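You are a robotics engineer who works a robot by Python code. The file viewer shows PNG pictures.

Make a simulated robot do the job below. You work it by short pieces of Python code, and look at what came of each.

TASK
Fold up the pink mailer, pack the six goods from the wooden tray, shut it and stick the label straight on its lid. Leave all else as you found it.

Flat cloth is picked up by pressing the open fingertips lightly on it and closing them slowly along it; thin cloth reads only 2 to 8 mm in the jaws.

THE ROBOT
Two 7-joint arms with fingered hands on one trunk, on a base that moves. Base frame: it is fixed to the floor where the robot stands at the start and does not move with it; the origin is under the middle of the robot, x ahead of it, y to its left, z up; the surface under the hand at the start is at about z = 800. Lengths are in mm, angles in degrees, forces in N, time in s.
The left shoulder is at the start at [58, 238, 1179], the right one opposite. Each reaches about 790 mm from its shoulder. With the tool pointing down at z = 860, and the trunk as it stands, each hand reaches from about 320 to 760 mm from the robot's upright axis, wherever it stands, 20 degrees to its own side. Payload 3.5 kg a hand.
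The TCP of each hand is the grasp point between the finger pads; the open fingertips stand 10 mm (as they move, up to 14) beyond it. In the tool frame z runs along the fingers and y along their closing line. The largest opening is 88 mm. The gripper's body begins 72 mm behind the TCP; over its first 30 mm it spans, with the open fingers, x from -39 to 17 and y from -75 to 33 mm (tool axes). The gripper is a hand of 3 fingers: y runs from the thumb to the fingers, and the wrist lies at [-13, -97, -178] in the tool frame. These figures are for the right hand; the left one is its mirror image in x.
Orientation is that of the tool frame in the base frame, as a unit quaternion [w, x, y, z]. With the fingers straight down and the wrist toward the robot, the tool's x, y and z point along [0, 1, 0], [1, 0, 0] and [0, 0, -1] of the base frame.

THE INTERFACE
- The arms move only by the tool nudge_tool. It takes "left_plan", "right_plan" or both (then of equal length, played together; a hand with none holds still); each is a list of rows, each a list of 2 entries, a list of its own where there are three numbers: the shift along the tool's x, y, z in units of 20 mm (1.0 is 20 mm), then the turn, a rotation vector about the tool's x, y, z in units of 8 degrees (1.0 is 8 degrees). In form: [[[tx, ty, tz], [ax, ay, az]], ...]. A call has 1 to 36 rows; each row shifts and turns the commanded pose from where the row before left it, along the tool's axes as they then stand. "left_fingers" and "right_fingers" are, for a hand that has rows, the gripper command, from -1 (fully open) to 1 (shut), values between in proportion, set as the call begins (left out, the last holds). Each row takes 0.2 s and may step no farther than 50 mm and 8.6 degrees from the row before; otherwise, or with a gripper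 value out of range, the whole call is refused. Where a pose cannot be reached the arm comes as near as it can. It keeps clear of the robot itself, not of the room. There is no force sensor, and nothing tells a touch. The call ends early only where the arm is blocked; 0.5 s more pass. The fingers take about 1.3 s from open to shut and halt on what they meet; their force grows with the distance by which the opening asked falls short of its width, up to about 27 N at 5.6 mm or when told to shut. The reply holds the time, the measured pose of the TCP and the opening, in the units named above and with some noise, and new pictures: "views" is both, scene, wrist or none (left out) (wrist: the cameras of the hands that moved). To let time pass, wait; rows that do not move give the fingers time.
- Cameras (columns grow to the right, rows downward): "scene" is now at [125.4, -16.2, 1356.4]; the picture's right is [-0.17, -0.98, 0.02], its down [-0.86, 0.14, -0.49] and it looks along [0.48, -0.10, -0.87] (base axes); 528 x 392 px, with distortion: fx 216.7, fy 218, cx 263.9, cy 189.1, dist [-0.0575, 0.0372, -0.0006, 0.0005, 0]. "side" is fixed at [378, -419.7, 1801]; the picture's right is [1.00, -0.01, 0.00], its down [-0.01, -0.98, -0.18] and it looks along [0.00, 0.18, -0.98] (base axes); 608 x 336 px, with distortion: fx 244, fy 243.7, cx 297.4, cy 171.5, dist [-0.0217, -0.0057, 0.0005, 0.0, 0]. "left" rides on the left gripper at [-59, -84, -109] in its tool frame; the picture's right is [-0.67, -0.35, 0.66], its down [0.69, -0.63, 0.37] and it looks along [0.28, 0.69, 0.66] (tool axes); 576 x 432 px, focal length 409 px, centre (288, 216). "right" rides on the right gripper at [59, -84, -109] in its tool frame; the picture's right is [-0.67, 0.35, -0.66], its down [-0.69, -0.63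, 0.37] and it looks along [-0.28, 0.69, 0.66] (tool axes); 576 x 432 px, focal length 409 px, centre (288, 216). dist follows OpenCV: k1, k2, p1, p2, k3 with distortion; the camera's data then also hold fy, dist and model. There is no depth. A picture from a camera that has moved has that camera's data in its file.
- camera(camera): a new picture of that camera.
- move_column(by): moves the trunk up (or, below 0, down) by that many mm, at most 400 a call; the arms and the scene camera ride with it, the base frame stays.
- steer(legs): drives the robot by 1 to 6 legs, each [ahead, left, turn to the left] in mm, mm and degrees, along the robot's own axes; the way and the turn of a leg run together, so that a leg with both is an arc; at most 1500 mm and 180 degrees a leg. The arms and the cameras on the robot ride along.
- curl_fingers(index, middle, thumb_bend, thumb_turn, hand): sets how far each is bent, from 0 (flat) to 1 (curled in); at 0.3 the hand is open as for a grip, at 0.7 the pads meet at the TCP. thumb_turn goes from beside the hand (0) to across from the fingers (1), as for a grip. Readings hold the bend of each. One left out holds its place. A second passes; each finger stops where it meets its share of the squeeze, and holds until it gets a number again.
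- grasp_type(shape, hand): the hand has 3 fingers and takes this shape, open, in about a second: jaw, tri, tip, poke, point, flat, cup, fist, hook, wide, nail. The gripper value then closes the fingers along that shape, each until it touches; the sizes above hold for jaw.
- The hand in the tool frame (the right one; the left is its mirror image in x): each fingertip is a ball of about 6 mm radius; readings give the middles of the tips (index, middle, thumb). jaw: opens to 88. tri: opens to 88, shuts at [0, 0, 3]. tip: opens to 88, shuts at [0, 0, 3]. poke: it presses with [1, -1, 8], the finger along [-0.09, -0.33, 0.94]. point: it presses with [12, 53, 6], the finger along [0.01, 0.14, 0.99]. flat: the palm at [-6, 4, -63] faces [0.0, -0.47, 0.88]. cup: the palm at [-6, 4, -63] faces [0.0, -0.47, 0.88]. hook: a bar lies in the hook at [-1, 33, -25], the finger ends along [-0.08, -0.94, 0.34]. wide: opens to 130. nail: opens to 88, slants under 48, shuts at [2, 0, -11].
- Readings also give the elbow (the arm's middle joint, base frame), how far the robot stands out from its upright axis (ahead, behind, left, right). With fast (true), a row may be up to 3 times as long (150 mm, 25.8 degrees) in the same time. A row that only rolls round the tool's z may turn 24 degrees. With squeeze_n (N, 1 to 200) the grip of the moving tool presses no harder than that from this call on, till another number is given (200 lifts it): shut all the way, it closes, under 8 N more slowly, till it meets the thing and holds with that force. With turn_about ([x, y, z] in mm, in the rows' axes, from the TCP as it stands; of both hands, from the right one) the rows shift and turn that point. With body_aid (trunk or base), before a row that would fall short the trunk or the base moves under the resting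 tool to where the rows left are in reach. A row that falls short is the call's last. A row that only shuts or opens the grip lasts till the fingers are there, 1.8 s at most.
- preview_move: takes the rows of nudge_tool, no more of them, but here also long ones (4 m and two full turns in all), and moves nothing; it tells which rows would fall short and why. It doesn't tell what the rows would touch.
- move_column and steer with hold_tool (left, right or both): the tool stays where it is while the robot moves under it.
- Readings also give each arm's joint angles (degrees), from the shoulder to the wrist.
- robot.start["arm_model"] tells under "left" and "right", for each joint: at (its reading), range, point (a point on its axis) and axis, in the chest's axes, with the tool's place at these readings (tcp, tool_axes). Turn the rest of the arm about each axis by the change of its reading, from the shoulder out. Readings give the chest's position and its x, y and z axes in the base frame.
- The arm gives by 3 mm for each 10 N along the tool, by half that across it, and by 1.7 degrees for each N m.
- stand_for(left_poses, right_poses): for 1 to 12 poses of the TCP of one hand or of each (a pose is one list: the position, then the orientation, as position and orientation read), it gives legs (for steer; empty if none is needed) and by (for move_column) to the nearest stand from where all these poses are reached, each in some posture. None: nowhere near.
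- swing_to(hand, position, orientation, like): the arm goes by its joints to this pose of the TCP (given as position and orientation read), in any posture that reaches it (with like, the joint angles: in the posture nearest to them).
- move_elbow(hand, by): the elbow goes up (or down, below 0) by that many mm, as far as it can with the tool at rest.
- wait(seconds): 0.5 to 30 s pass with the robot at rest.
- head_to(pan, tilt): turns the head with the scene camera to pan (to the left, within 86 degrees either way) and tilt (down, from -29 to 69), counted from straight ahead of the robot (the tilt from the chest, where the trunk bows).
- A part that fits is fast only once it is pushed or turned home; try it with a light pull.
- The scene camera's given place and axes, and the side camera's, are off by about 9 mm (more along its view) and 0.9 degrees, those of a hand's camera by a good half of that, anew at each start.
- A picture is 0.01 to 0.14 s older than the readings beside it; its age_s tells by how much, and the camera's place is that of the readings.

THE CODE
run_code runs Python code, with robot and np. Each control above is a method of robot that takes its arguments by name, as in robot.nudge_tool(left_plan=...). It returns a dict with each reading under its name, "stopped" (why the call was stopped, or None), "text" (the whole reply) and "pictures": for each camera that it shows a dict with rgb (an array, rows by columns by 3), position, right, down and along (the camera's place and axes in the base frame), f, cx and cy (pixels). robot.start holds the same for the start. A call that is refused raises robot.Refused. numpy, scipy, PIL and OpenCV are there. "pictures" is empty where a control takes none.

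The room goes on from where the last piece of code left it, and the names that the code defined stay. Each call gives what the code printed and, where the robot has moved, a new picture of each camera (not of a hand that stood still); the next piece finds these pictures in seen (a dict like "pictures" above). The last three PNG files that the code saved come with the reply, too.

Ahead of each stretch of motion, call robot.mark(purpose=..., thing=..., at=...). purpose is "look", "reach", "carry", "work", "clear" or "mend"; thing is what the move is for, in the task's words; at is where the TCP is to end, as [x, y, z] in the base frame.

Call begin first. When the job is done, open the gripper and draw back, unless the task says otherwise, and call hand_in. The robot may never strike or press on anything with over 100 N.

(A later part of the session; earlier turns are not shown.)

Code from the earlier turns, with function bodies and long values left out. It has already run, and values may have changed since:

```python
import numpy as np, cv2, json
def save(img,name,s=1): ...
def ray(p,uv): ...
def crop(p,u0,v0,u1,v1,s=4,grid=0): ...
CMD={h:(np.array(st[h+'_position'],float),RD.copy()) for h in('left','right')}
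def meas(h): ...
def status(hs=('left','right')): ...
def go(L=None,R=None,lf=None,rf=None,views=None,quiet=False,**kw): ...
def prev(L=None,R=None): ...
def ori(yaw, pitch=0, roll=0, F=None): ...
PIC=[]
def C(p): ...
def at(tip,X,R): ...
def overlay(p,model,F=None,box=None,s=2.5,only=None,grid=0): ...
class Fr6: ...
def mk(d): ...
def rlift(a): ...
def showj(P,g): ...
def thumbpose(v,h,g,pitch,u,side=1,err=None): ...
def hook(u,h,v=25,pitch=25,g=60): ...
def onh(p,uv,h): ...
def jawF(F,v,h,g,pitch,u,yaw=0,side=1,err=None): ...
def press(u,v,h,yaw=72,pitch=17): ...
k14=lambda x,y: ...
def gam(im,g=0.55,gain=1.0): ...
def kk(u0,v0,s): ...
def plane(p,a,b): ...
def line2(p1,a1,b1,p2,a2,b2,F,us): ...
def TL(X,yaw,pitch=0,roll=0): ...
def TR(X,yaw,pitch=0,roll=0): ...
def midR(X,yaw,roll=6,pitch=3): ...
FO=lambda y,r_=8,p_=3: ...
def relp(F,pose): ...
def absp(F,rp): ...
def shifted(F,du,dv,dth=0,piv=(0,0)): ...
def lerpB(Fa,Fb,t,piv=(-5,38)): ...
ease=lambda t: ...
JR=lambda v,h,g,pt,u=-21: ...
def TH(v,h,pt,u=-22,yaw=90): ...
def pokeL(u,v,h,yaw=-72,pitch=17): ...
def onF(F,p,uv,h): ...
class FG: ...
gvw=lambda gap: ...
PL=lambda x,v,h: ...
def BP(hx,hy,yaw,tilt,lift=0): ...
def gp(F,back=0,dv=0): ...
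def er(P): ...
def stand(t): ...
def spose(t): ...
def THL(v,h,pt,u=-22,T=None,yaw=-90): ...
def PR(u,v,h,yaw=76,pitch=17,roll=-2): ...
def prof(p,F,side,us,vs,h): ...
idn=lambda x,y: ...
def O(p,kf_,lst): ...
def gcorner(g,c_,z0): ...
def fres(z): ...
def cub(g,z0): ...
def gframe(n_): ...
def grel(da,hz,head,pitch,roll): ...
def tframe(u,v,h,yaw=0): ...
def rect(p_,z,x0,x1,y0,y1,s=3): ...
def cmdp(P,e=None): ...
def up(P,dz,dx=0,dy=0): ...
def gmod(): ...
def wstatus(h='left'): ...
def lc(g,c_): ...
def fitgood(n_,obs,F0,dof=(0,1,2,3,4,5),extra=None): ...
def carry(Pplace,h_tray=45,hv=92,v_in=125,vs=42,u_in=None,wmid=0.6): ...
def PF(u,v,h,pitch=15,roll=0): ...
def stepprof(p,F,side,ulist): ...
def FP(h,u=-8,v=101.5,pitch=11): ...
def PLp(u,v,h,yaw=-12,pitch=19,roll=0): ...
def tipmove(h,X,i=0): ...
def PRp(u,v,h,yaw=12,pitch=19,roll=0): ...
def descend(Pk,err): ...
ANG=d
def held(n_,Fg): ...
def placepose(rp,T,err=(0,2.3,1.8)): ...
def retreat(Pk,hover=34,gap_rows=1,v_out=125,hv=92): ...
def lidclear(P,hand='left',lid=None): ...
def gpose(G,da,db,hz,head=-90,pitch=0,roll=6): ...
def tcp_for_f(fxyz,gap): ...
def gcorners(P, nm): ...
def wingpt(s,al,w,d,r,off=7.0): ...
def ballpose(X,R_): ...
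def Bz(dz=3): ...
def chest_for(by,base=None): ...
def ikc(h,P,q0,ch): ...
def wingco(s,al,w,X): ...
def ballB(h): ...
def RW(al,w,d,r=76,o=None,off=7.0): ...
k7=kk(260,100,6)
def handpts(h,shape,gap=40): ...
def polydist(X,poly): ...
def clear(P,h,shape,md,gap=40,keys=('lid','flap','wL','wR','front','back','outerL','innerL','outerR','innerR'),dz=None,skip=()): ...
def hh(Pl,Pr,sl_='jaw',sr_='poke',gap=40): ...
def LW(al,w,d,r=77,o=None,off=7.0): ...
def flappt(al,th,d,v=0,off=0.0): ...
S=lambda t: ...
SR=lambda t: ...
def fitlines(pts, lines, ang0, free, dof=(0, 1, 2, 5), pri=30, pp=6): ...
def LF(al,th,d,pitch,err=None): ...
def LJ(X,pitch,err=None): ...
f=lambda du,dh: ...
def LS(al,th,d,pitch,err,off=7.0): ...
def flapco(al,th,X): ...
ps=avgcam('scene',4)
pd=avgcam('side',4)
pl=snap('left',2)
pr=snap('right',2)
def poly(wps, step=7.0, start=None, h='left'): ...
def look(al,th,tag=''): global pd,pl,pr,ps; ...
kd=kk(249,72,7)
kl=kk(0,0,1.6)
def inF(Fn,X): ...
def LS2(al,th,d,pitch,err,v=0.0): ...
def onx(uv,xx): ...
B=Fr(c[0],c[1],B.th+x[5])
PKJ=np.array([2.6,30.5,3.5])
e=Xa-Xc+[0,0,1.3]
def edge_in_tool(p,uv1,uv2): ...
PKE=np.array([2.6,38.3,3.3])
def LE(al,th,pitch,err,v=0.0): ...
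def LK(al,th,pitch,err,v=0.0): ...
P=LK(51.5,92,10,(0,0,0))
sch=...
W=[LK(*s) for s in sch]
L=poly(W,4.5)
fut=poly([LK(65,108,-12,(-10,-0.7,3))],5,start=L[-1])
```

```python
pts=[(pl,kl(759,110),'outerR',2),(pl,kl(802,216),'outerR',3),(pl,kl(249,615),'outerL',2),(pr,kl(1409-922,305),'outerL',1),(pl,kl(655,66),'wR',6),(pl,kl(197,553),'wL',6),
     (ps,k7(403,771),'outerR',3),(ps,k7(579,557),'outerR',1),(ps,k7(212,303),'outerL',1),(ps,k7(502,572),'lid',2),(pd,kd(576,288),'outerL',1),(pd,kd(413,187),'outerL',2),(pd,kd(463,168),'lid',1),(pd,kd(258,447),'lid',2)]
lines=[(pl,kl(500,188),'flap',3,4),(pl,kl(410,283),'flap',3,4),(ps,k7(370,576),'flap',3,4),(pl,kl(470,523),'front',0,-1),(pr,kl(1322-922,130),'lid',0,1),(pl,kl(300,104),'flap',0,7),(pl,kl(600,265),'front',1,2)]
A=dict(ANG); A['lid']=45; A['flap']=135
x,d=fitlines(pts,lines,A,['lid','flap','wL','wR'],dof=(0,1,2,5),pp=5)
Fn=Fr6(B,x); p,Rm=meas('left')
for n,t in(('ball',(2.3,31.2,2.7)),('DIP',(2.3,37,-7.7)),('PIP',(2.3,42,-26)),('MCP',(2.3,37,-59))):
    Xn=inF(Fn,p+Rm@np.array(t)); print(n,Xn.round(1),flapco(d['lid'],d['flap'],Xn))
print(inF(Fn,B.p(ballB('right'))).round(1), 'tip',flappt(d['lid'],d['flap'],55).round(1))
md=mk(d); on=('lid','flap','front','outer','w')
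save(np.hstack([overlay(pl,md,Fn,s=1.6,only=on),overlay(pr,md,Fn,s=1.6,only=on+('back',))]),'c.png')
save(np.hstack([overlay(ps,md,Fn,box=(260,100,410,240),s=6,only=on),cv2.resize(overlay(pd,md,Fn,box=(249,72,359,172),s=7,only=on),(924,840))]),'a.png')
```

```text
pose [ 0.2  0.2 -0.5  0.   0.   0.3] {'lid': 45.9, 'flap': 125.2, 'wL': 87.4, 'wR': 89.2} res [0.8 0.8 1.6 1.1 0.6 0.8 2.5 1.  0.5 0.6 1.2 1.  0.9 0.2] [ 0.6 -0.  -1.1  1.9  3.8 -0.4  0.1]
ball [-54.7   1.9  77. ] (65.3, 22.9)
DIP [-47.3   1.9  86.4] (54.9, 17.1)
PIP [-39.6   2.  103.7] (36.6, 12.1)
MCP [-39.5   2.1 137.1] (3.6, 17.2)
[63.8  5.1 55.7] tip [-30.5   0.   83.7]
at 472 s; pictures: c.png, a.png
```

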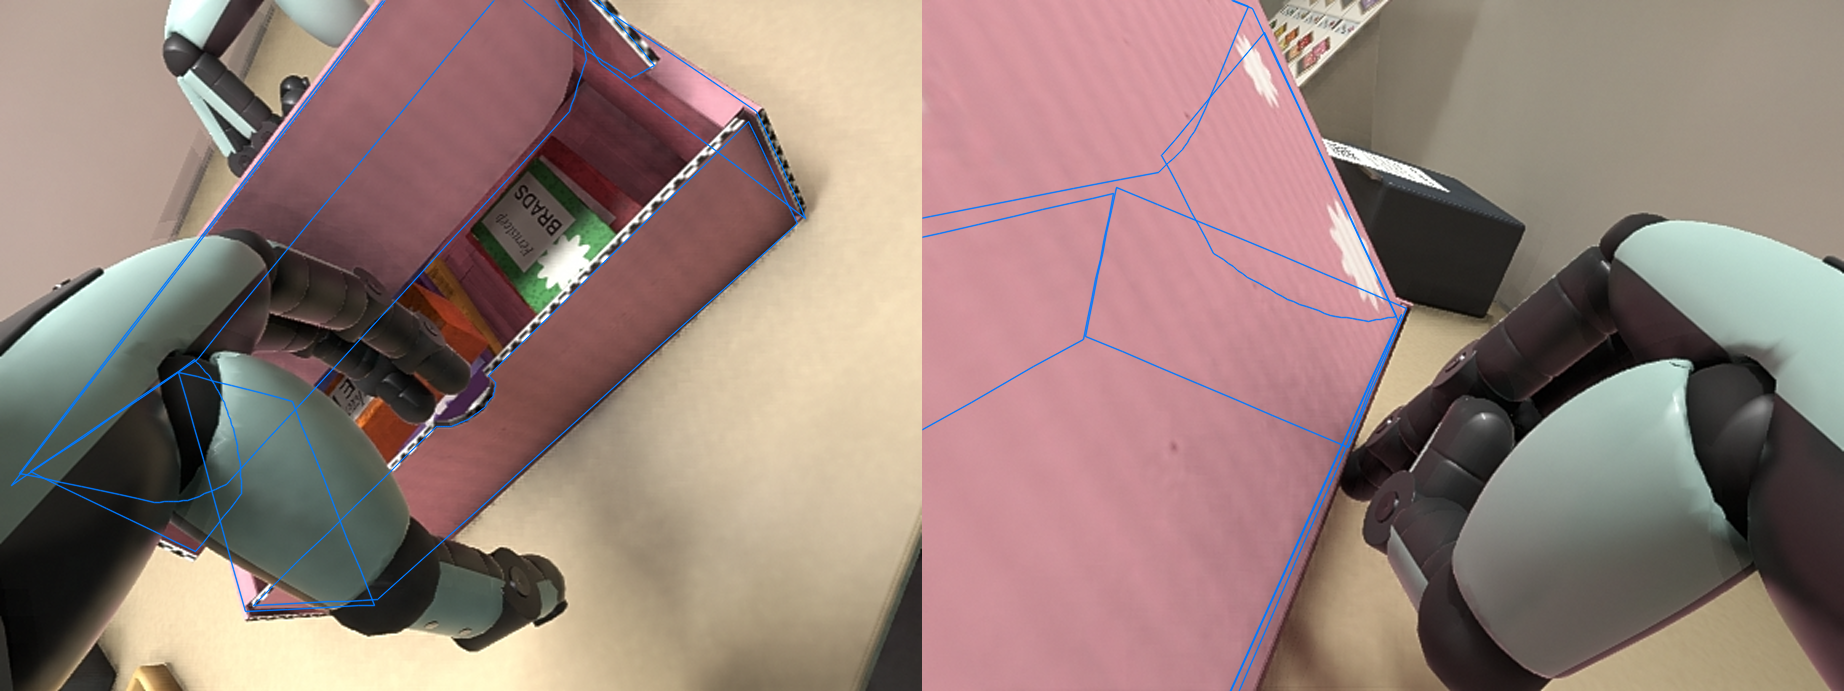

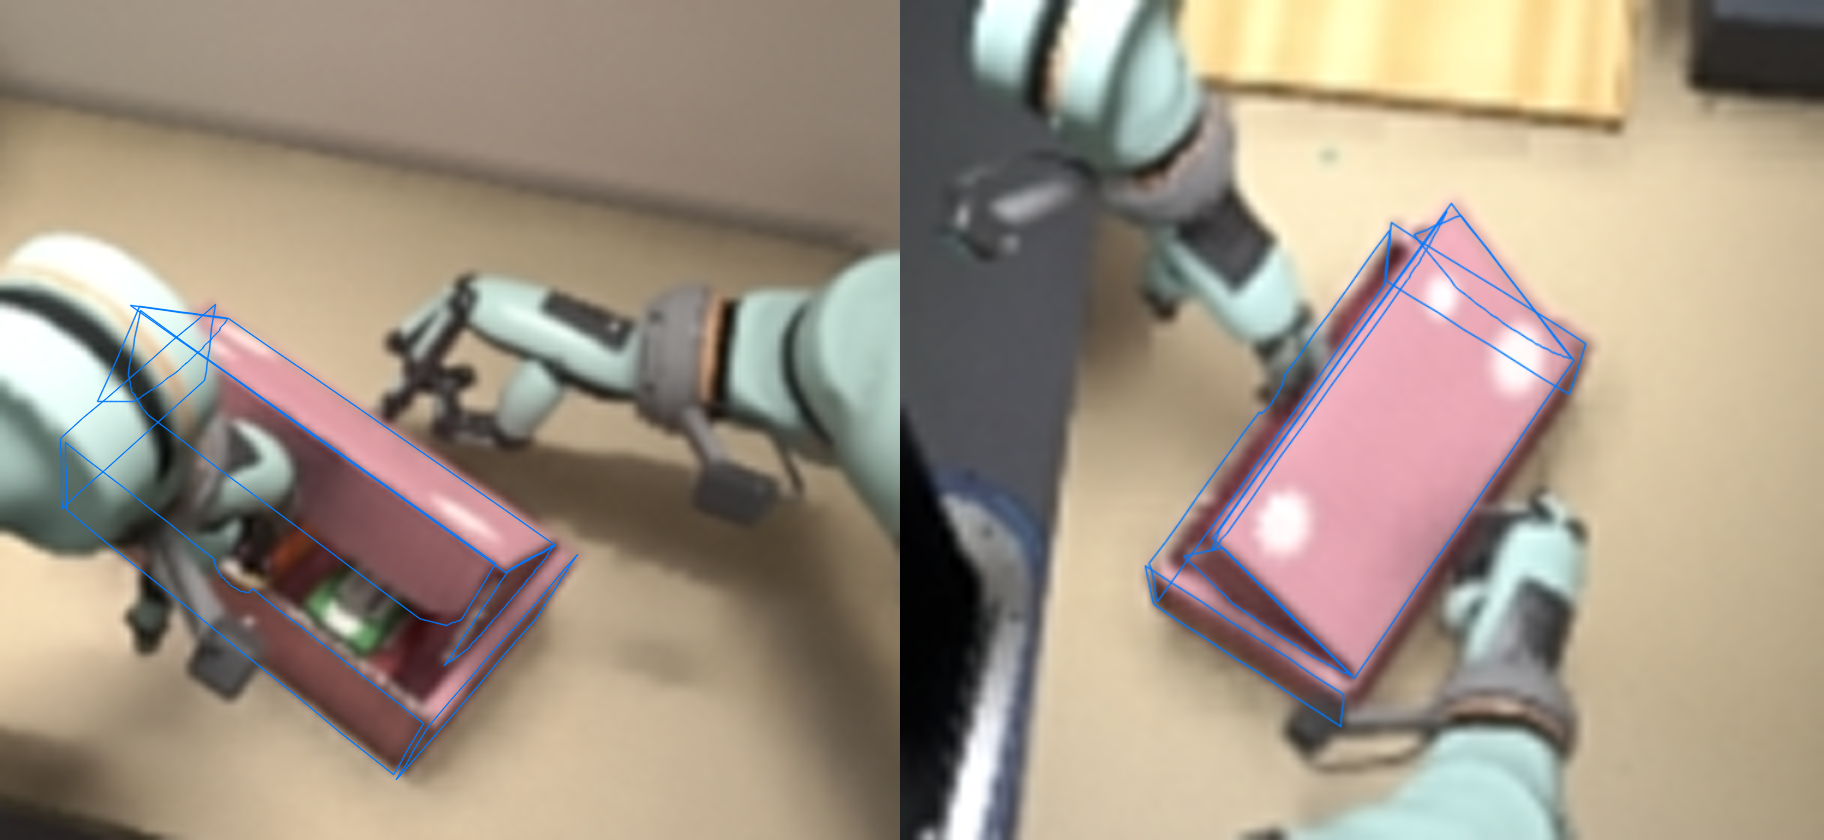

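```python
PKP=np.array([2.3,42,-26])
def LP(al,th,d,pitch,err,v=2.0): return at(PKP,flappt(al,th,d,v,-12.1)-np.array(err,float),ori(0,pitch,0))
P=LP(45.9,125.2,36.6,-9,(0,0,0)); e=(P[0]-CMD['left'][0])@B.R; print('e now',e.round(1))
e=np.array([e[0],1.0,e[2]-0.7])
sch=[(48,119,37,-10,e),(53,115,36.8,-12,e),(58,112.5,36.3,-15,e),(61.5,111,36,-17,e+[0,0,-0.5])]
W=[LP(*s) for s in sch]; L=poly(W,5); print(len(L),[B.inv(w[0]+w[1]@PKP).round(1).tolist() for w in W])
for s,w in zip(sch,W): print([ (B.inv(w[0]+w[1]@np.array(t))+e).round(1)[[0,2]].tolist() for t in((2.3,31.2,2.7),(2.3,37,-7.7),(2.3,42,-26),(2.3,37,-59))], flappt(s[0],s[1],55,0,-2.5).round(1), flappt(s[0],s[1],0,0,-2.5).round(1))
prev(L)
```

```text
e now [-2.   1.3  4.1]
6 [[-42.7, 1.0, 98.3], [-48.1, 1.0, 90.9], [-51.9, 1.0, 82.7], [-54.0, 1.0, 77.2]]
[[-60.4, 75.4], [-52.8, 84.6], [-44.7, 101.8], [-43.9, 135.1]] [-39.4   0.   82.1] [-27.1   0.  135.7]
[[-66.7, 68.5], [-58.8, 77.5], [-50.1, 94.3], [-48.2, 127.6]] [-44.5   0.   74.5] [-33.1   0.  128.3]
[[-71.8, 61.3], [-63.5, 69.8], [-53.9, 86.2], [-50.2, 119.4]] [-47.6   0.   66.2] [-38.5   0.  120.4]
[[-74.8, 56.4], [-66.2, 64.6], [-56.0, 80.7], [-51.2, 113.7]] [-49.    0.   60.1] [-41.8   0.  114.6]
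every row is in reach
left fingertips at the last pose, as now bent (base frame): [[357.0, -13.0, 855.0], [365.0, -2.0, 855.0], [310.0, 25.0, 875.0]]
at 472 s; pictures: scene, side
```

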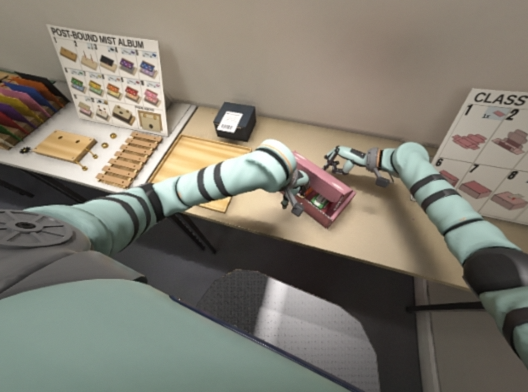

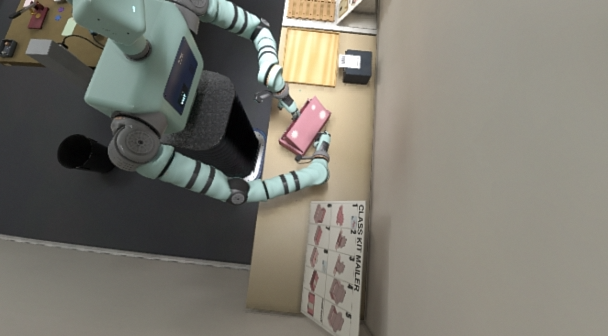

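```python
sch=[(48,119,37,-10,e),(53,115,36.8,-12,e),(58,112.5,36.4,-14,e),(61,110.5,36.2,-15,e+[0,0,-0.5])]
W=[LP(*s,v=1.3) for s in sch]; L=poly(W,5); print(len(L))
robot.mark(purpose='work',thing='mailer tuck flap',at=L[-1][0].round().tolist())
go(L); status(['right'])
look(61,110.5)
```

```text
6
t 473.8
left B [-102.7   -2.    67.4] err [-1.2  0.   3.5] aerr [-0.1 -0.2  0.6] gap 49.7 bend [0.47, 0.48, 0.47, 1.0] q [33.0, 29.6, -43.8, 122.7, 70.5, -121.2, 83.7] elb [236.4, 308.1, 966.3]
   tips(B) [[-73.4, -6.5, 56.6], [-74.6, 6.8, 56.7], [-133.9, -2.2, 73.9]] tool [[-4.8, 31.0, 3.0], [8.5, 30.0, 3.1], [0.1, -31.8, 1.7]]
right B [65.6  2.  56.3] err [ 1.9  2.8 -2.1] aerr [-0.3 -0.2  0.2] gap 0.1 bend [0.69, 0.93, 1.0, 1.0] q [52.6, 20.1, -42.4, 51.5, 134.5, -68.0, -38.2] elb [189.8, -333.8, 1017.7]
   tips(B) [[63.8, 5.9, 55.3], [90.8, -16.2, 82.9], [78.0, -13.7, 84.4]] tool [[0.5, 3.0, 3.2], [-6.9, -3.9, -40.1], [4.6, -1.9, -34.1]]
ball [-74.    0.2  56.7] flapco (63.0, 26.1)
at 474 s; pictures: scene, left, side, a.png, b.png, c.png
```

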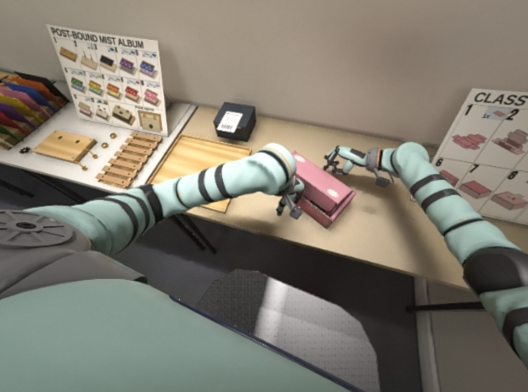

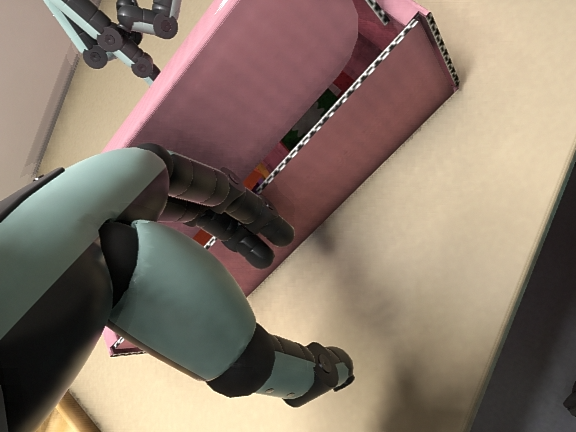

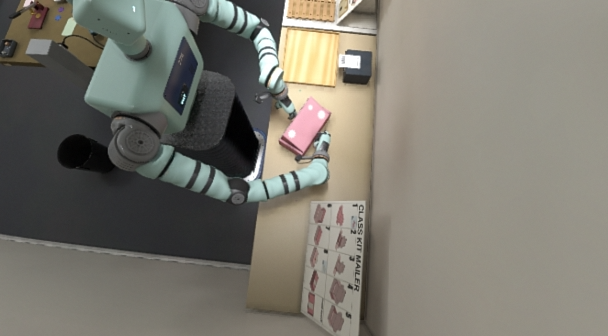

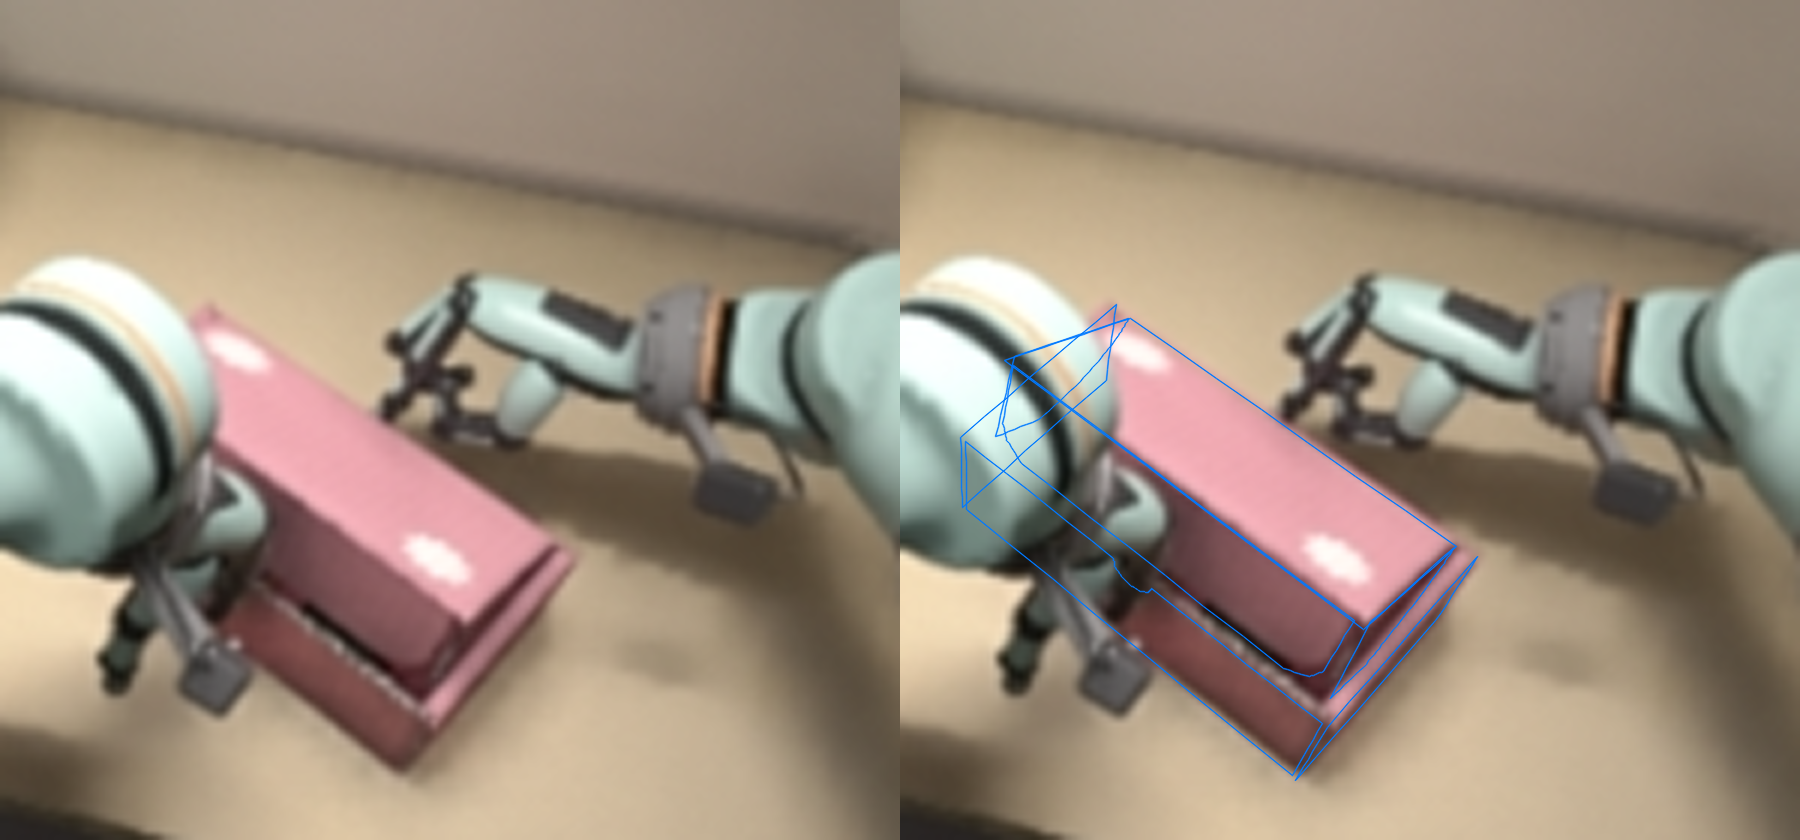

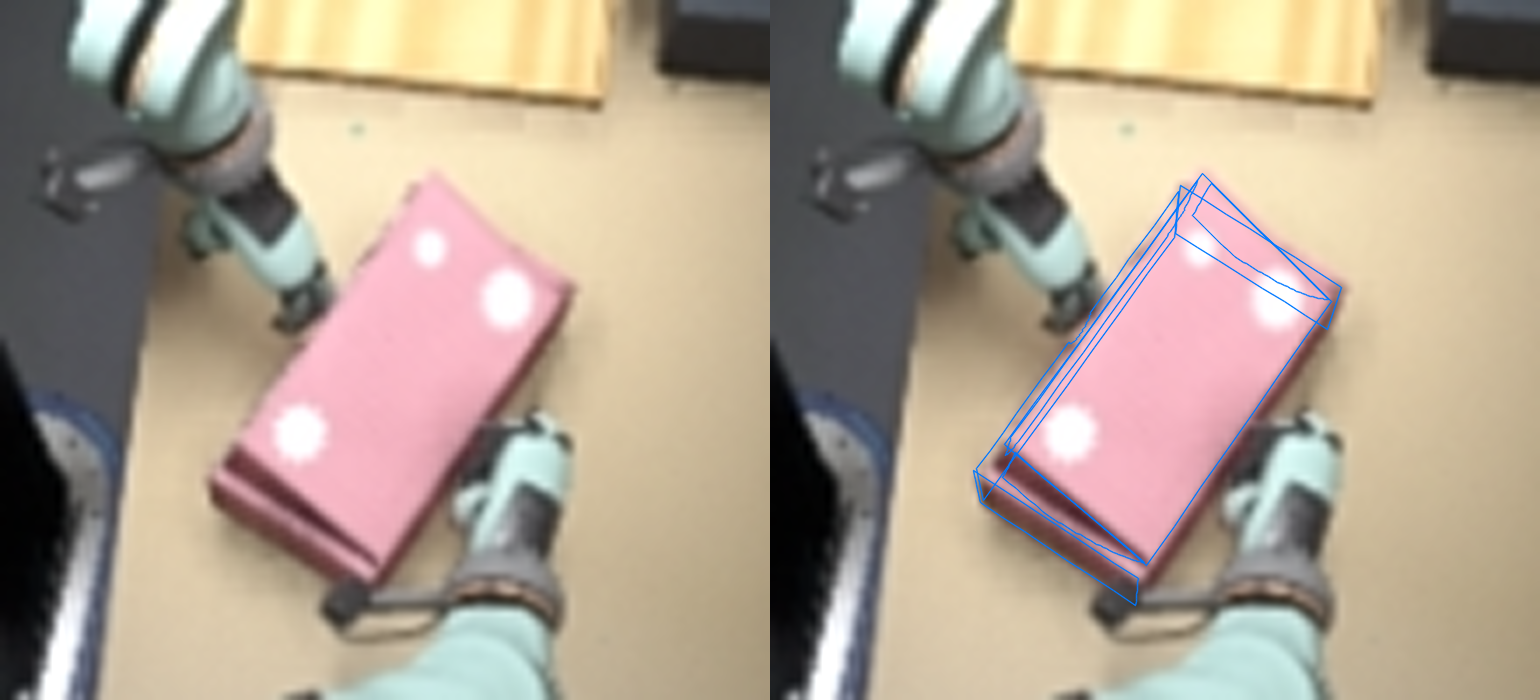

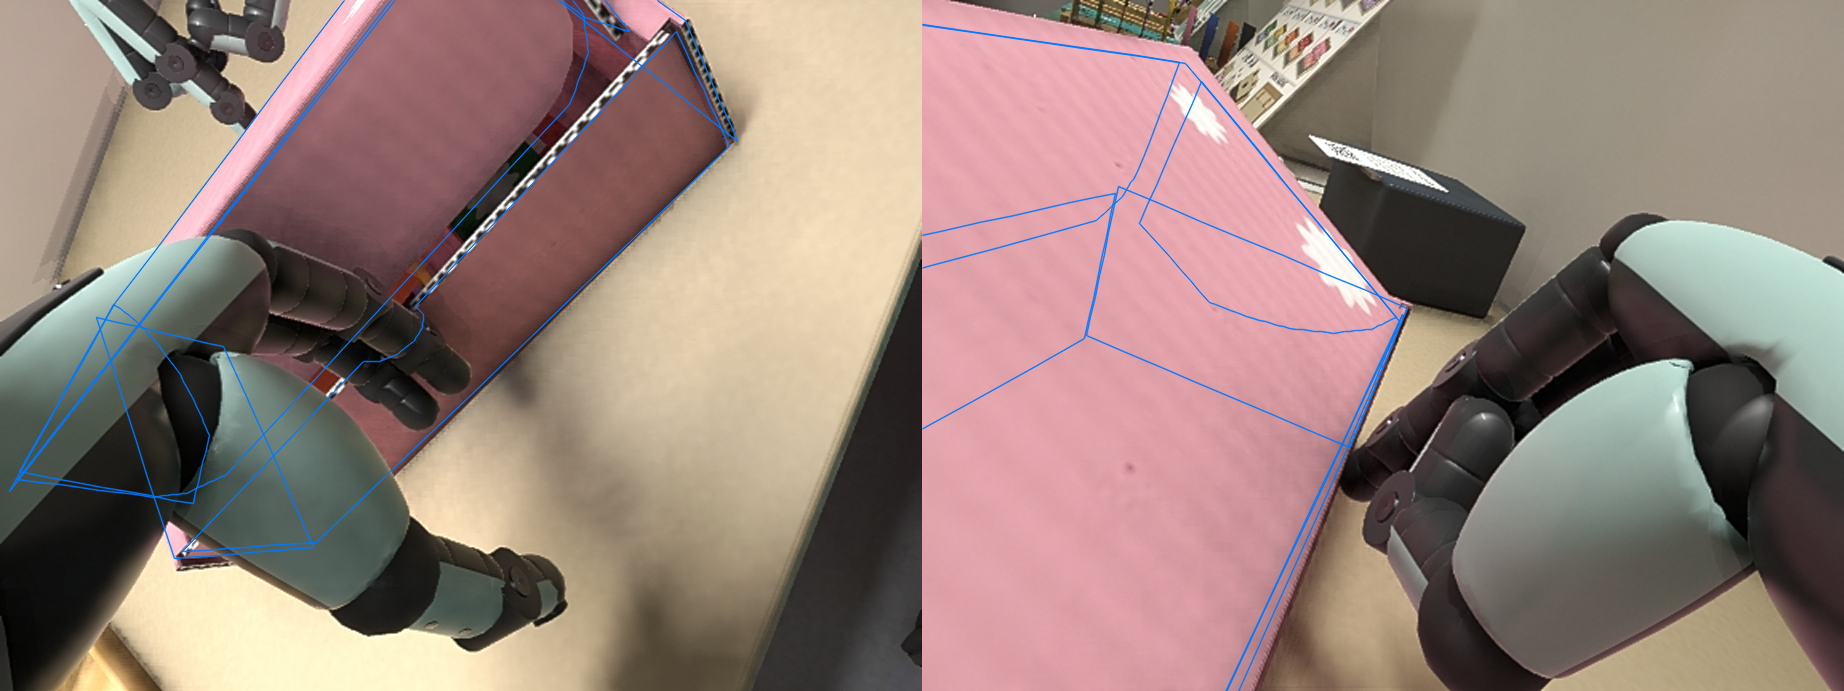

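```python
pts=[(pl,kl(686,21),'outerR',2),(pl,kl(733,141),'outerR',3),(pl,kl(179,566),'outerL',2),(pr,kl(1409-922,305),'outerL',1),(pl,kl(620,38),'wR',6),
     (ps,k7(403,771),'outerR',3),(ps,k7(579,557),'outerR',1),(ps,k7(212,303),'outerL',1),(ps,k7(466,622),'lid',2),(pd,kd(576,288),'outerL',1),(pd,kd(433,171),'lid',1),(pd,kd(234,444),'lid',2)]
lines=[(pl,kl(500,168),'flap',3,4),(pl,kl(410,266),'flap',3,4),(ps,k7(345,632),'flap',3,4),(pl,kl(420,447),'front',0,-1),(pr,kl(1302-922,180),'lid',0,1),(pl,kl(300,113),'flap',0,7),(pl,kl(560,145),'front',1,2)]
A=dict(ANG); A['lid']=60; A['flap']=115
x,d=fitlines(pts,lines,A,['lid','flap','wR'],dof=(0,1,2,5),pp=5)
Fn=Fr6(B,x); p,Rm=meas('left')
for n,t in(('ball',(2.3,30.6,3)),('DIP',(2.3,36.6,-7.5)),('PIP',(2.3,42,-26)),('MCP',(2.3,37,-59))):
    Xn=inF(Fn,p+Rm@np.array(t)); print(n,Xn.round(1),flapco(d['lid'],d['flap'],Xn))
print(inF(Fn,B.p(ballB('right'))).round(1), 'tip',flappt(d['lid'],d['flap'],55).round(1))
md=mk(d); on=('lid','flap','front','outer','w')
save(np.hstack([overlay(pl,md,Fn,s=1.6,only=on),overlay(pr,md,Fn,s=1.6,only=on+('back',))]),'c.png')
save(gam(crop(pl,180,0,460,280,4),0.7),'a.png')
```

```text
pose [ 0.2  0.7 -0.3  0.   0.   0.4] {'lid': 60.7, 'flap': 112.3, 'wR': 89.2} res [1.4 0.4 2.  0.9 0.4 2.5 1.2 0.3 1.  1.2 0.4 0.4] [ 0.1 -0.  -0.1  1.1  4.7  0.5 -1.2]
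ball [-74.1   0.5  57. ] (62.5, 28.1)
DIP [-65.6   0.5  65.7] (52.9, 20.7)
PIP [-55.7   0.6  82.2] (35.3, 12.9)
MCP [-52.1   0.7 115.4] (2.0, 13.4)
[63.6  4.8 55.6] tip [-45.3   0.   61.1]
at 474 s; pictures: c.png, a.png
```

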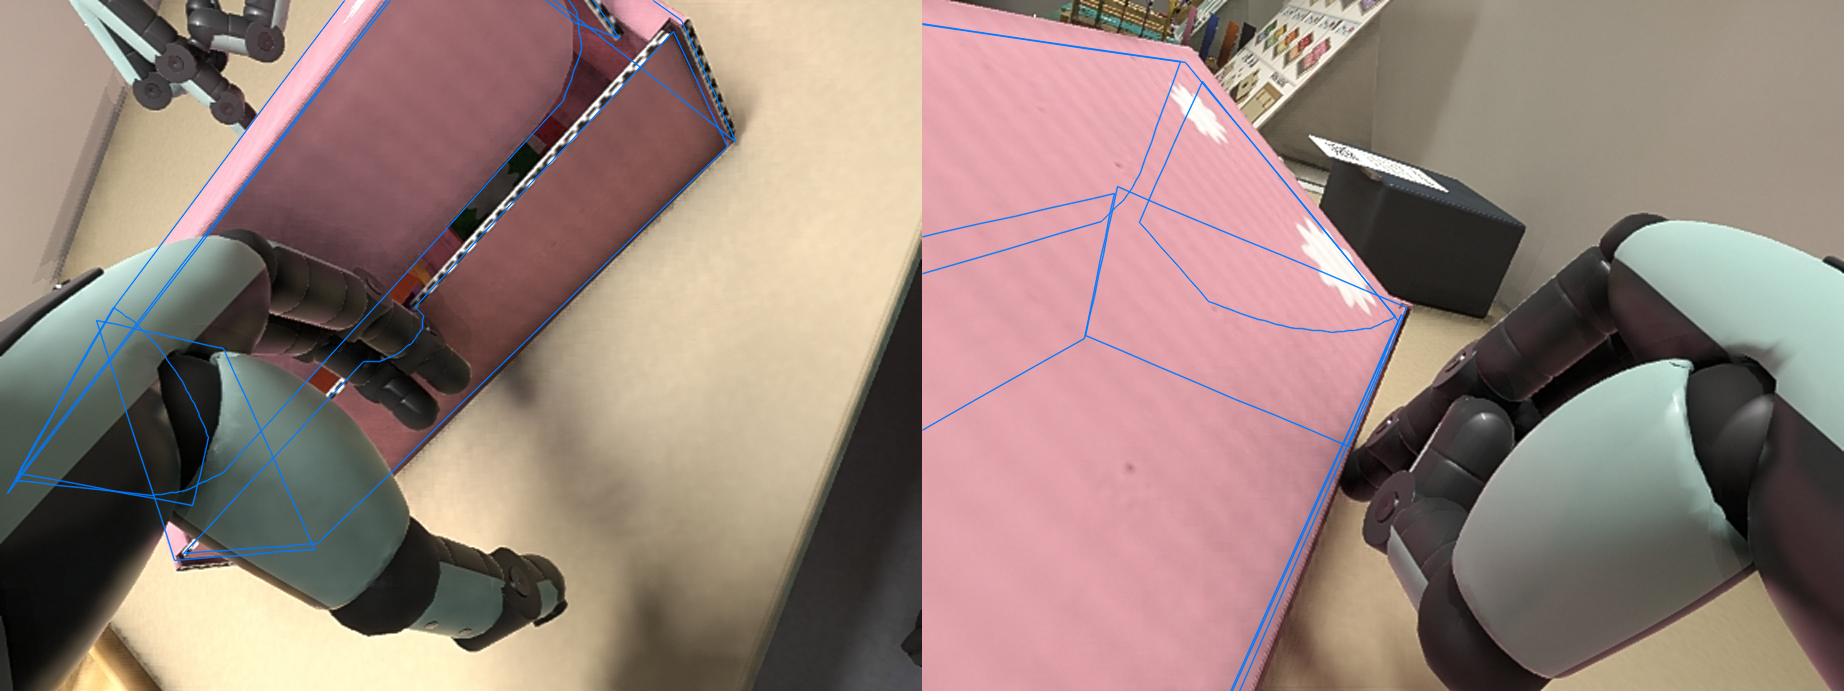

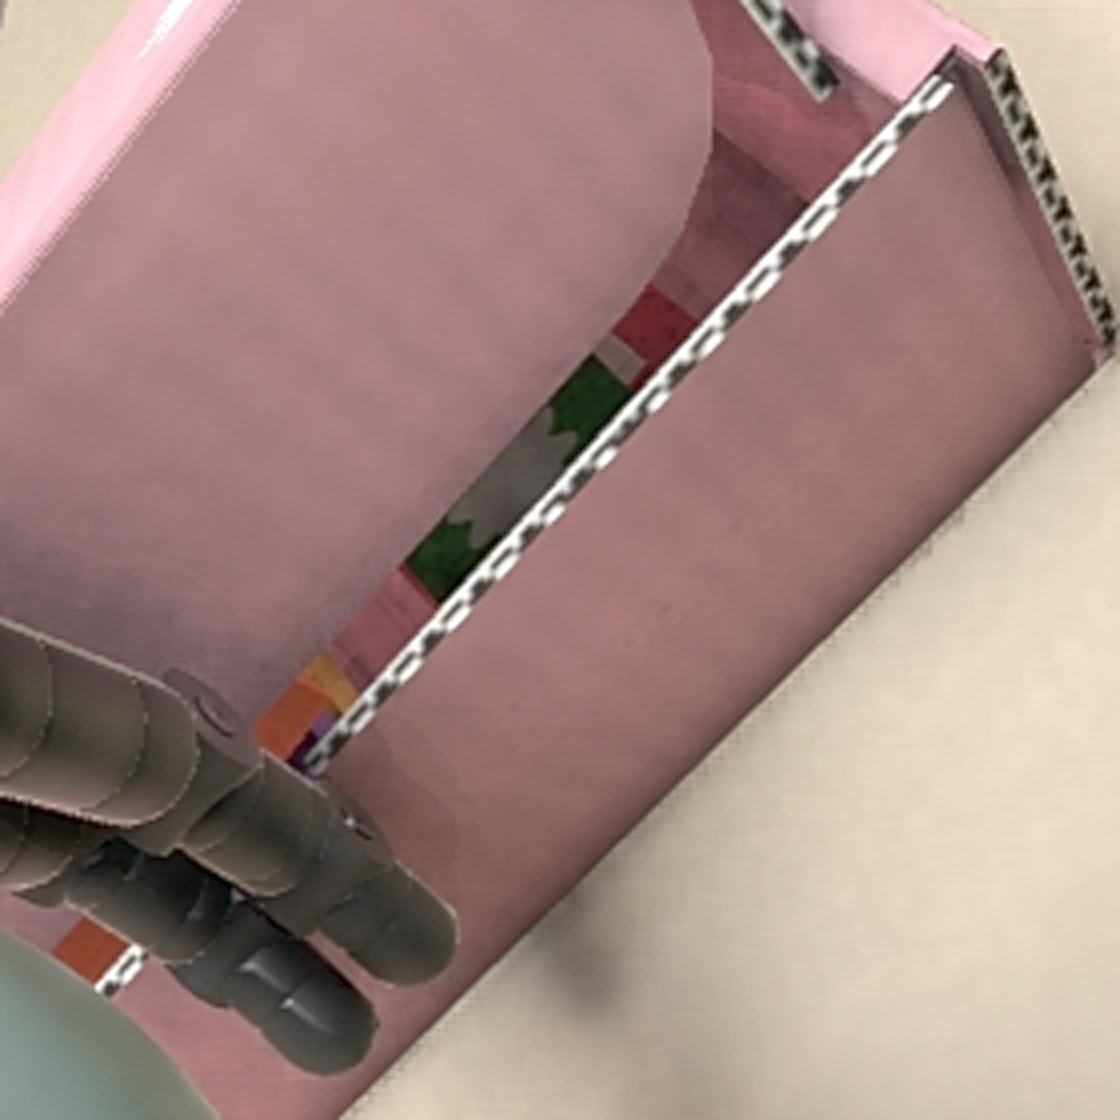

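```python
print(len(PIC))
for i,p in enumerate(PIC):
    if i>len(PIC)-90:
        X=B.inv(np.array(p['position'])); print(i,p['hand'][0],X.round().astype(int).tolist(),(np.array(p['along'])@B.R).round(1).tolist(),end=' | ')
```

```text
353
264 l [-276, 322, 151] [0.4, -0.7, -0.6] | 265 l [-277, 317, 117] [0.4, -0.7, -0.6] | 266 l [-74, 103, 127] [0.4, -0.6, -0.6] | 267 r [-44, -273, 170] [0.5, 0.7, -0.4] | 268 l [-308, 197, 149] [0.7, -0.4, -0.6] | 269 l [-311, 201, 131] [0.7, -0.4, -0.6] | 270 l [-309, 213, 130] [0.6, -0.4, -0.6] | 271 l [-313, 220, 134] [0.6, -0.4, -0.6] | 272 l [-315, 221, 123] [0.6, -0.4, -0.7] | 273 l [-72, 31, 140] [0.4, -0.6, -0.6] | 274 r [-43, -274, 170] [0.5, 0.7, -0.4] | 275 l [-308, 397, 142] [0.6, -0.7, -0.5] | 276 r [-43, -272, 168] [0.5, 0.7, -0.4] | 277 l [-310, 396, 104] [0.6, -0.7, -0.5] | 278 l [-69, -40, 125] [0.8, 0.4, -0.5] | 279 r [-43, -272, 168] [0.5, 0.7, -0.4] | 280 l [-71, -38, 125] [0.8, 0.4, -0.5] | 281 r [-44, -273, 168] [0.5, 0.7, -0.4] | 282 l [-92, 256, 159] [0.0, 0.8, -0.6] | 283 r [-44, -271, 169] [0.5, 0.7, -0.4] | 284 l [-91, 254, 120] [0.0, 0.8, -0.6] | 285 l [-95, -44, 144] [0.7, 0.4, -0.6] | 286 r [-45, -274, 168] [0.5, 0.7, -0.4] | 287 l [-98, -43, 141] [0.7, 0.4, -0.6] | 288 r [38, -185, 243] [0.6, 0.5, -0.6] | 289 r [-24, -188, 249] [0.6, 0.5, -0.6] | 290 l [-99, -43, 141] [0.7, 0.4, -0.6] | 291 l [-104, -44, 139] [0.7, 0.4, -0.6] | 292 r [-24, -204, 254] [0.6, 0.5, -0.6] | 293 r [-60, -191, 248] [0.6, 0.5, -0.6] | 294 r [-61, -193, 248] [0.6, 0.5, -0.6] | 295 r [-113, -124, 224] [0.9, 0.2, -0.4] | 296 r [-90, -64, 203] [1.0, -0.1, -0.2] | 297 r [-69, -53, 197] [1.0, -0.1, -0.2] | 298 r [-110, -146, 232] [0.8, 0.3, -0.5] | 299 l [-21, 249, 243] [0.7, -0.5, -0.6] | 300 r [-122, -23, 143] [0.8, 0.1, -0.6] | 301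 l [-134, 134, 218] [0.9, -0.2, -0.4] | 302 l [-90, 33, 197] [0.9, 0.2, -0.3] | 303 l [-114, 133, 252] [0.8, -0.1, -0.5] | 304 r [-122, -23, 141] [0.8, 0.1, -0.6] | 305 l [8, -59, 335] [0.6, 0.3, -0.8] | 306 r [64, -127, 133] [-0.0, 0.9, -0.4] | 307 l [8, -59, 335] [0.6, 0.3, -0.8] | 308 l [-117, -59, 171] [0.9, 0.3, 0.3] | 309 l [-180, -58, 104] [0.8, 0.3, 0.5] | 310 r [63, -124, 134] [-0.0, 0.9, -0.4] | 311 l [-176, -57, 102] [0.8, 0.3, 0.5] | 312 r [63, -125, 134] [-0.0, 0.9, -0.4] | 313 l [-214, -60, 172] [1.0, 0.3, 0.1] | 314 r [63, -124, 134] [-0.0, 0.9, -0.4] | 315 l [-176, -60, 172] [1.0, 0.3, 0.1] | 316 r [63, -125, 134] [-0.0, 0.9, -0.4] | 317 l [-176, -60, 172] [1.0, 0.3, 0.1] | 318 r [62, -126, 133] [-0.0, 0.9, -0.4] | 319 l [-187, -60, 197] [1.0, 0.3, 0.1] | 320 r [62, -125, 133] [-0.0, 0.9, -0.4] | 321 l [-188, -61, 179] [1.0, 0.3, 0.1] | 322 r [62, -125, 133] [-0.0, 0.9, -0.4] | 323 l [-188, -61, 179] [1.0, 0.3, 0.1] | 324 r [62, -125, 133] [-0.0, 0.9, -0.4] | 325 l [-226, -60, 129] [1.0, 0.3, 0.1] | 326 r [62, -125, 133] [-0.0, 0.9, -0.4] | 327 l [-245, -59, 107] [0.9, 0.3, -0.1] | 328 r [62, -125, 133] [-0.0, 0.9, -0.4] | 329 l [-234, -58, 87] [0.9, 0.3, -0.2] | 330 r [62, -126, 133] [-0.0, 0.9, -0.4] | 331 l [-221, -63, 73] [1.0, 0.3, -0.0] | 332 r [63, -125, 135] [-0.0, 0.9, -0.4] | 333 l [-236, -68, 135] [0.9, 0.3, -0.4] | 334 r [63, -126, 133] [-0.0, 0.9, -0.4] | 335 l [-223, -66, 108] [0.9, 0.3, -0.4] | 336 r [63, -126, 135] [-0.0, 0.9, -0.4] | 337 l [-217, -67, 102] [0.9, 0.3, -0.4] | 338 r [67, -126, 135] [-0.0, 0.9, -0.4] | 339 l [-220, -65, 101] [0.9, 0.3, -0.3] | 340 r [68, -126, 137] [-0.0, 0.9, -0.4] | 341 l [-235, -65, 137] [0.8, 0.3, -0.5] | 342 r [63, -124, 138] [-0.0, 0.9, -0.4] | 343 l [-233, -63, 156] [0.8, 0.3, -0.6] | 344 r [61, -125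, 138] [-0.0, 0.9, -0.4] | 345 l [-236, -63, 165] [0.7, 0.3, -0.6] | 346 r [61, -126, 139] [-0.0, 0.9, -0.4] | 347 l [-199, -64, 178] [0.8, 0.3, -0.5] | 348 r [63, -125, 138] [-0.0, 0.9, -0.4] | 349 l [-151, -62, 204] [0.6, 0.3, -0.8] | 350 r [63, -125, 138] [-0.0, 0.9, -0.4] | 351 l [-156, -61, 194] [0.5, 0.3, -0.8] | 352 r [63, -125, 138] [-0.0, 0.9, -0.4] |
at 474 s; pictures: none, as the robot has not moved
```

```python
save(np.vstack([np.hstack([gam(PIC[i]['rgb'],0.7) for i in(288,289,293)]),np.hstack([gam(PIC[i]['rgb'],0.7) for i in(299,305,349)])]),'a.png',1.1)
save(gam(crop(PIC[349],160,60,420,320,4),0.6),'b.png')
```

```text
at 474 s; pictures: a.png, b.png
```

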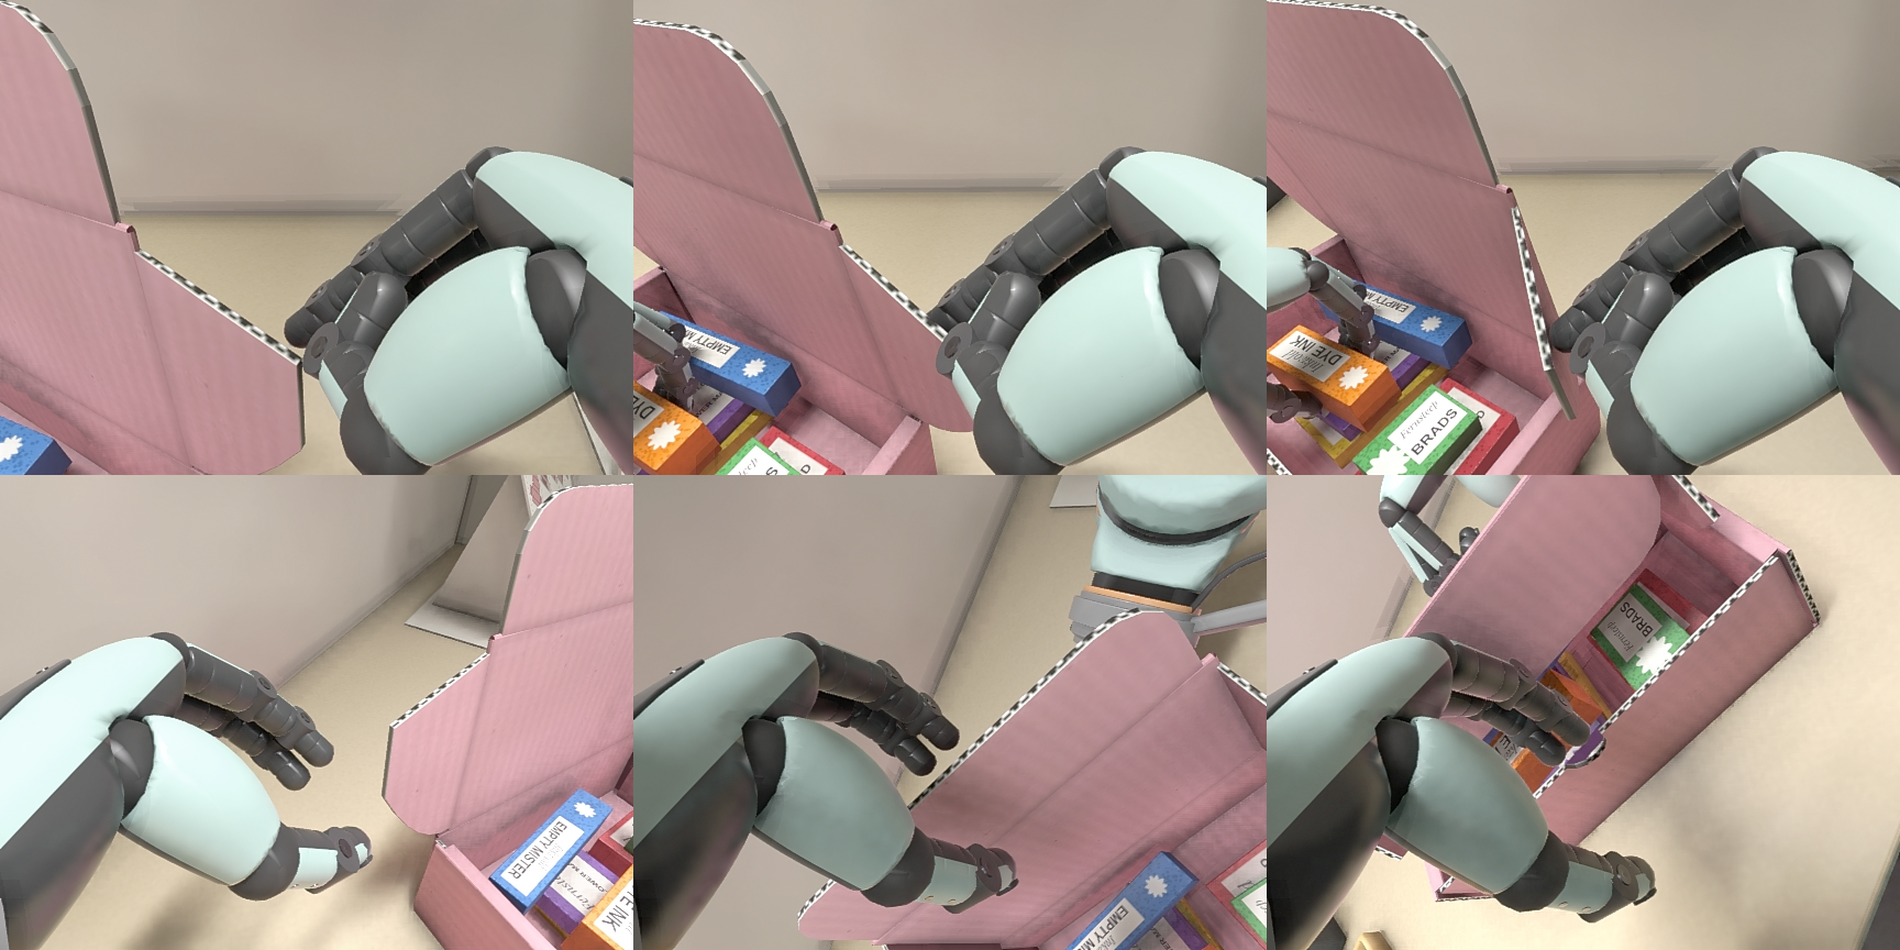

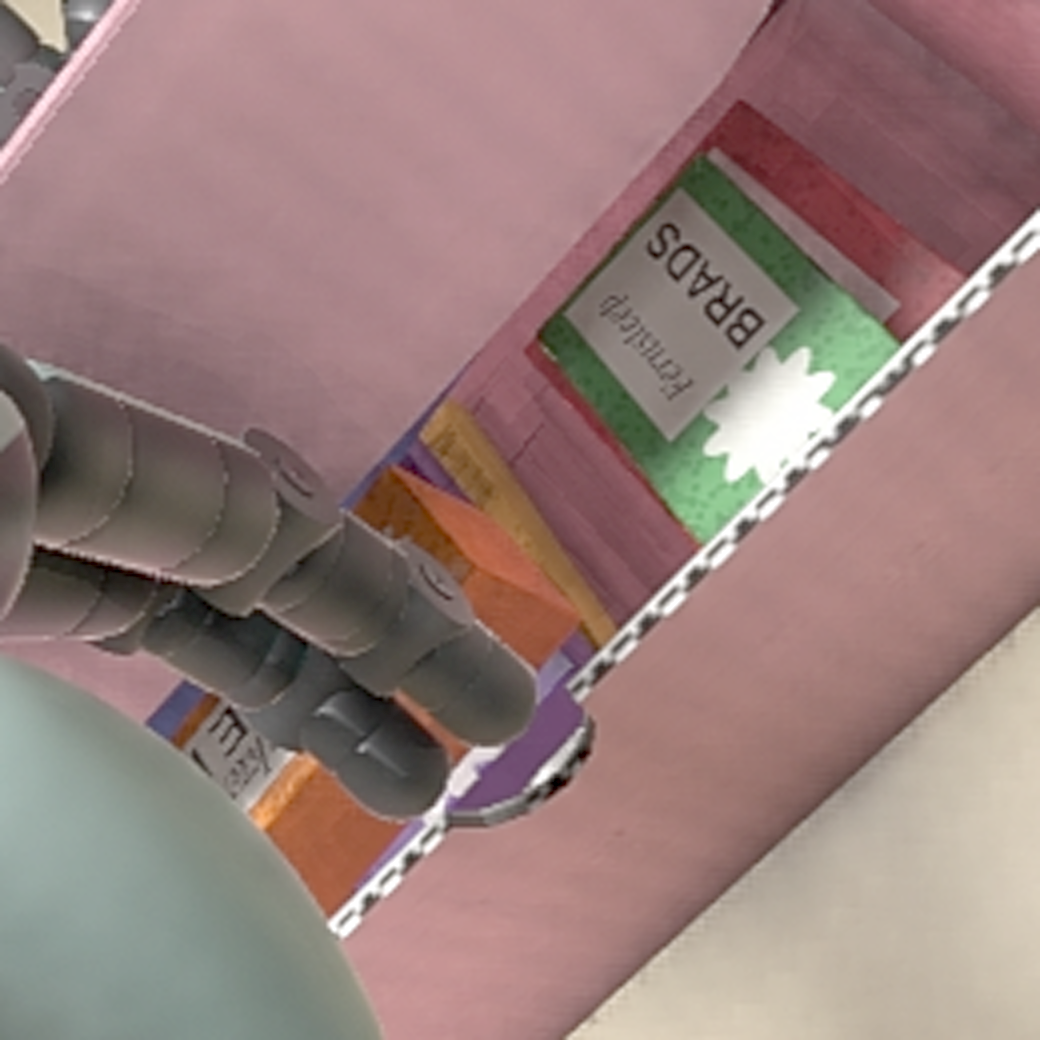

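```python
Xc=B.inv(CMD['left'][0]+CMD['left'][1]@PKP); print(Xc.round(1))
W=[at(PKP,Xc+[-2.3,0,-4.8],ori(0,-16,0)),at(PKP,Xc+[-5.2,0,-9.5],ori(0,-17,0)),at(PKP,Xc+[-9,0,-12],ori(0,-17,0)),at(PKP,Xc+[-14,0,-12],ori(0,-16,0))]
L=poly(W,3.5); print(len(L))
robot.mark(purpose='work',thing='mailer tuck flap',at=L[-1][0].round().tolist())
go(L); status(['right'])
look(66,100)
```

```text
[-54.2   0.3  78.1]
6
t 475.4
left B [-117.    -2.1   55.3] err [-1.2 -0.1  2.6] aerr [-0.2  0.1  0.4] gap 51.0 bend [0.47, 0.46, 0.47, 1.0] q [31.0, 30.4, -44.7, 123.6, 69.9, -120.7, 83.4] elb [228.5, 315.9, 966.2]
   tips(B) [[-88.0, -6.8, 43.8], [-87.3, 7.9, 43.7], [-148.4, -2.5, 61.2]] tool [[-4.8, 31.0, 3.0], [9.9, 31.8, 2.9], [-0.2, -31.8, 3.0]]
right B [64.   2.1 56.8] err [ 0.3  3.  -1.6] aerr [-0.5 -0.2  0.3] gap 0.1 bend [0.69, 0.93, 1.0, 1.0] q [52.5, 20.1, -42.5, 51.7, 134.4, -67.9, -38.1] elb [185.4, -331.1, 1021.0]
   tips(B) [[62.3, 6.0, 55.7], [89.2, -15.9, 83.4], [76.4, -13.5, 84.9]] tool [[0.5, 3.0, 3.2], [-6.9, -3.9, -40.1], [4.6, -1.9, -34.1]]
ball [-87.6   0.6  43.7] flapco (71.8, 28.0)
at 475 s; pictures: scene, left, side, a.png, b.png, c.png
```

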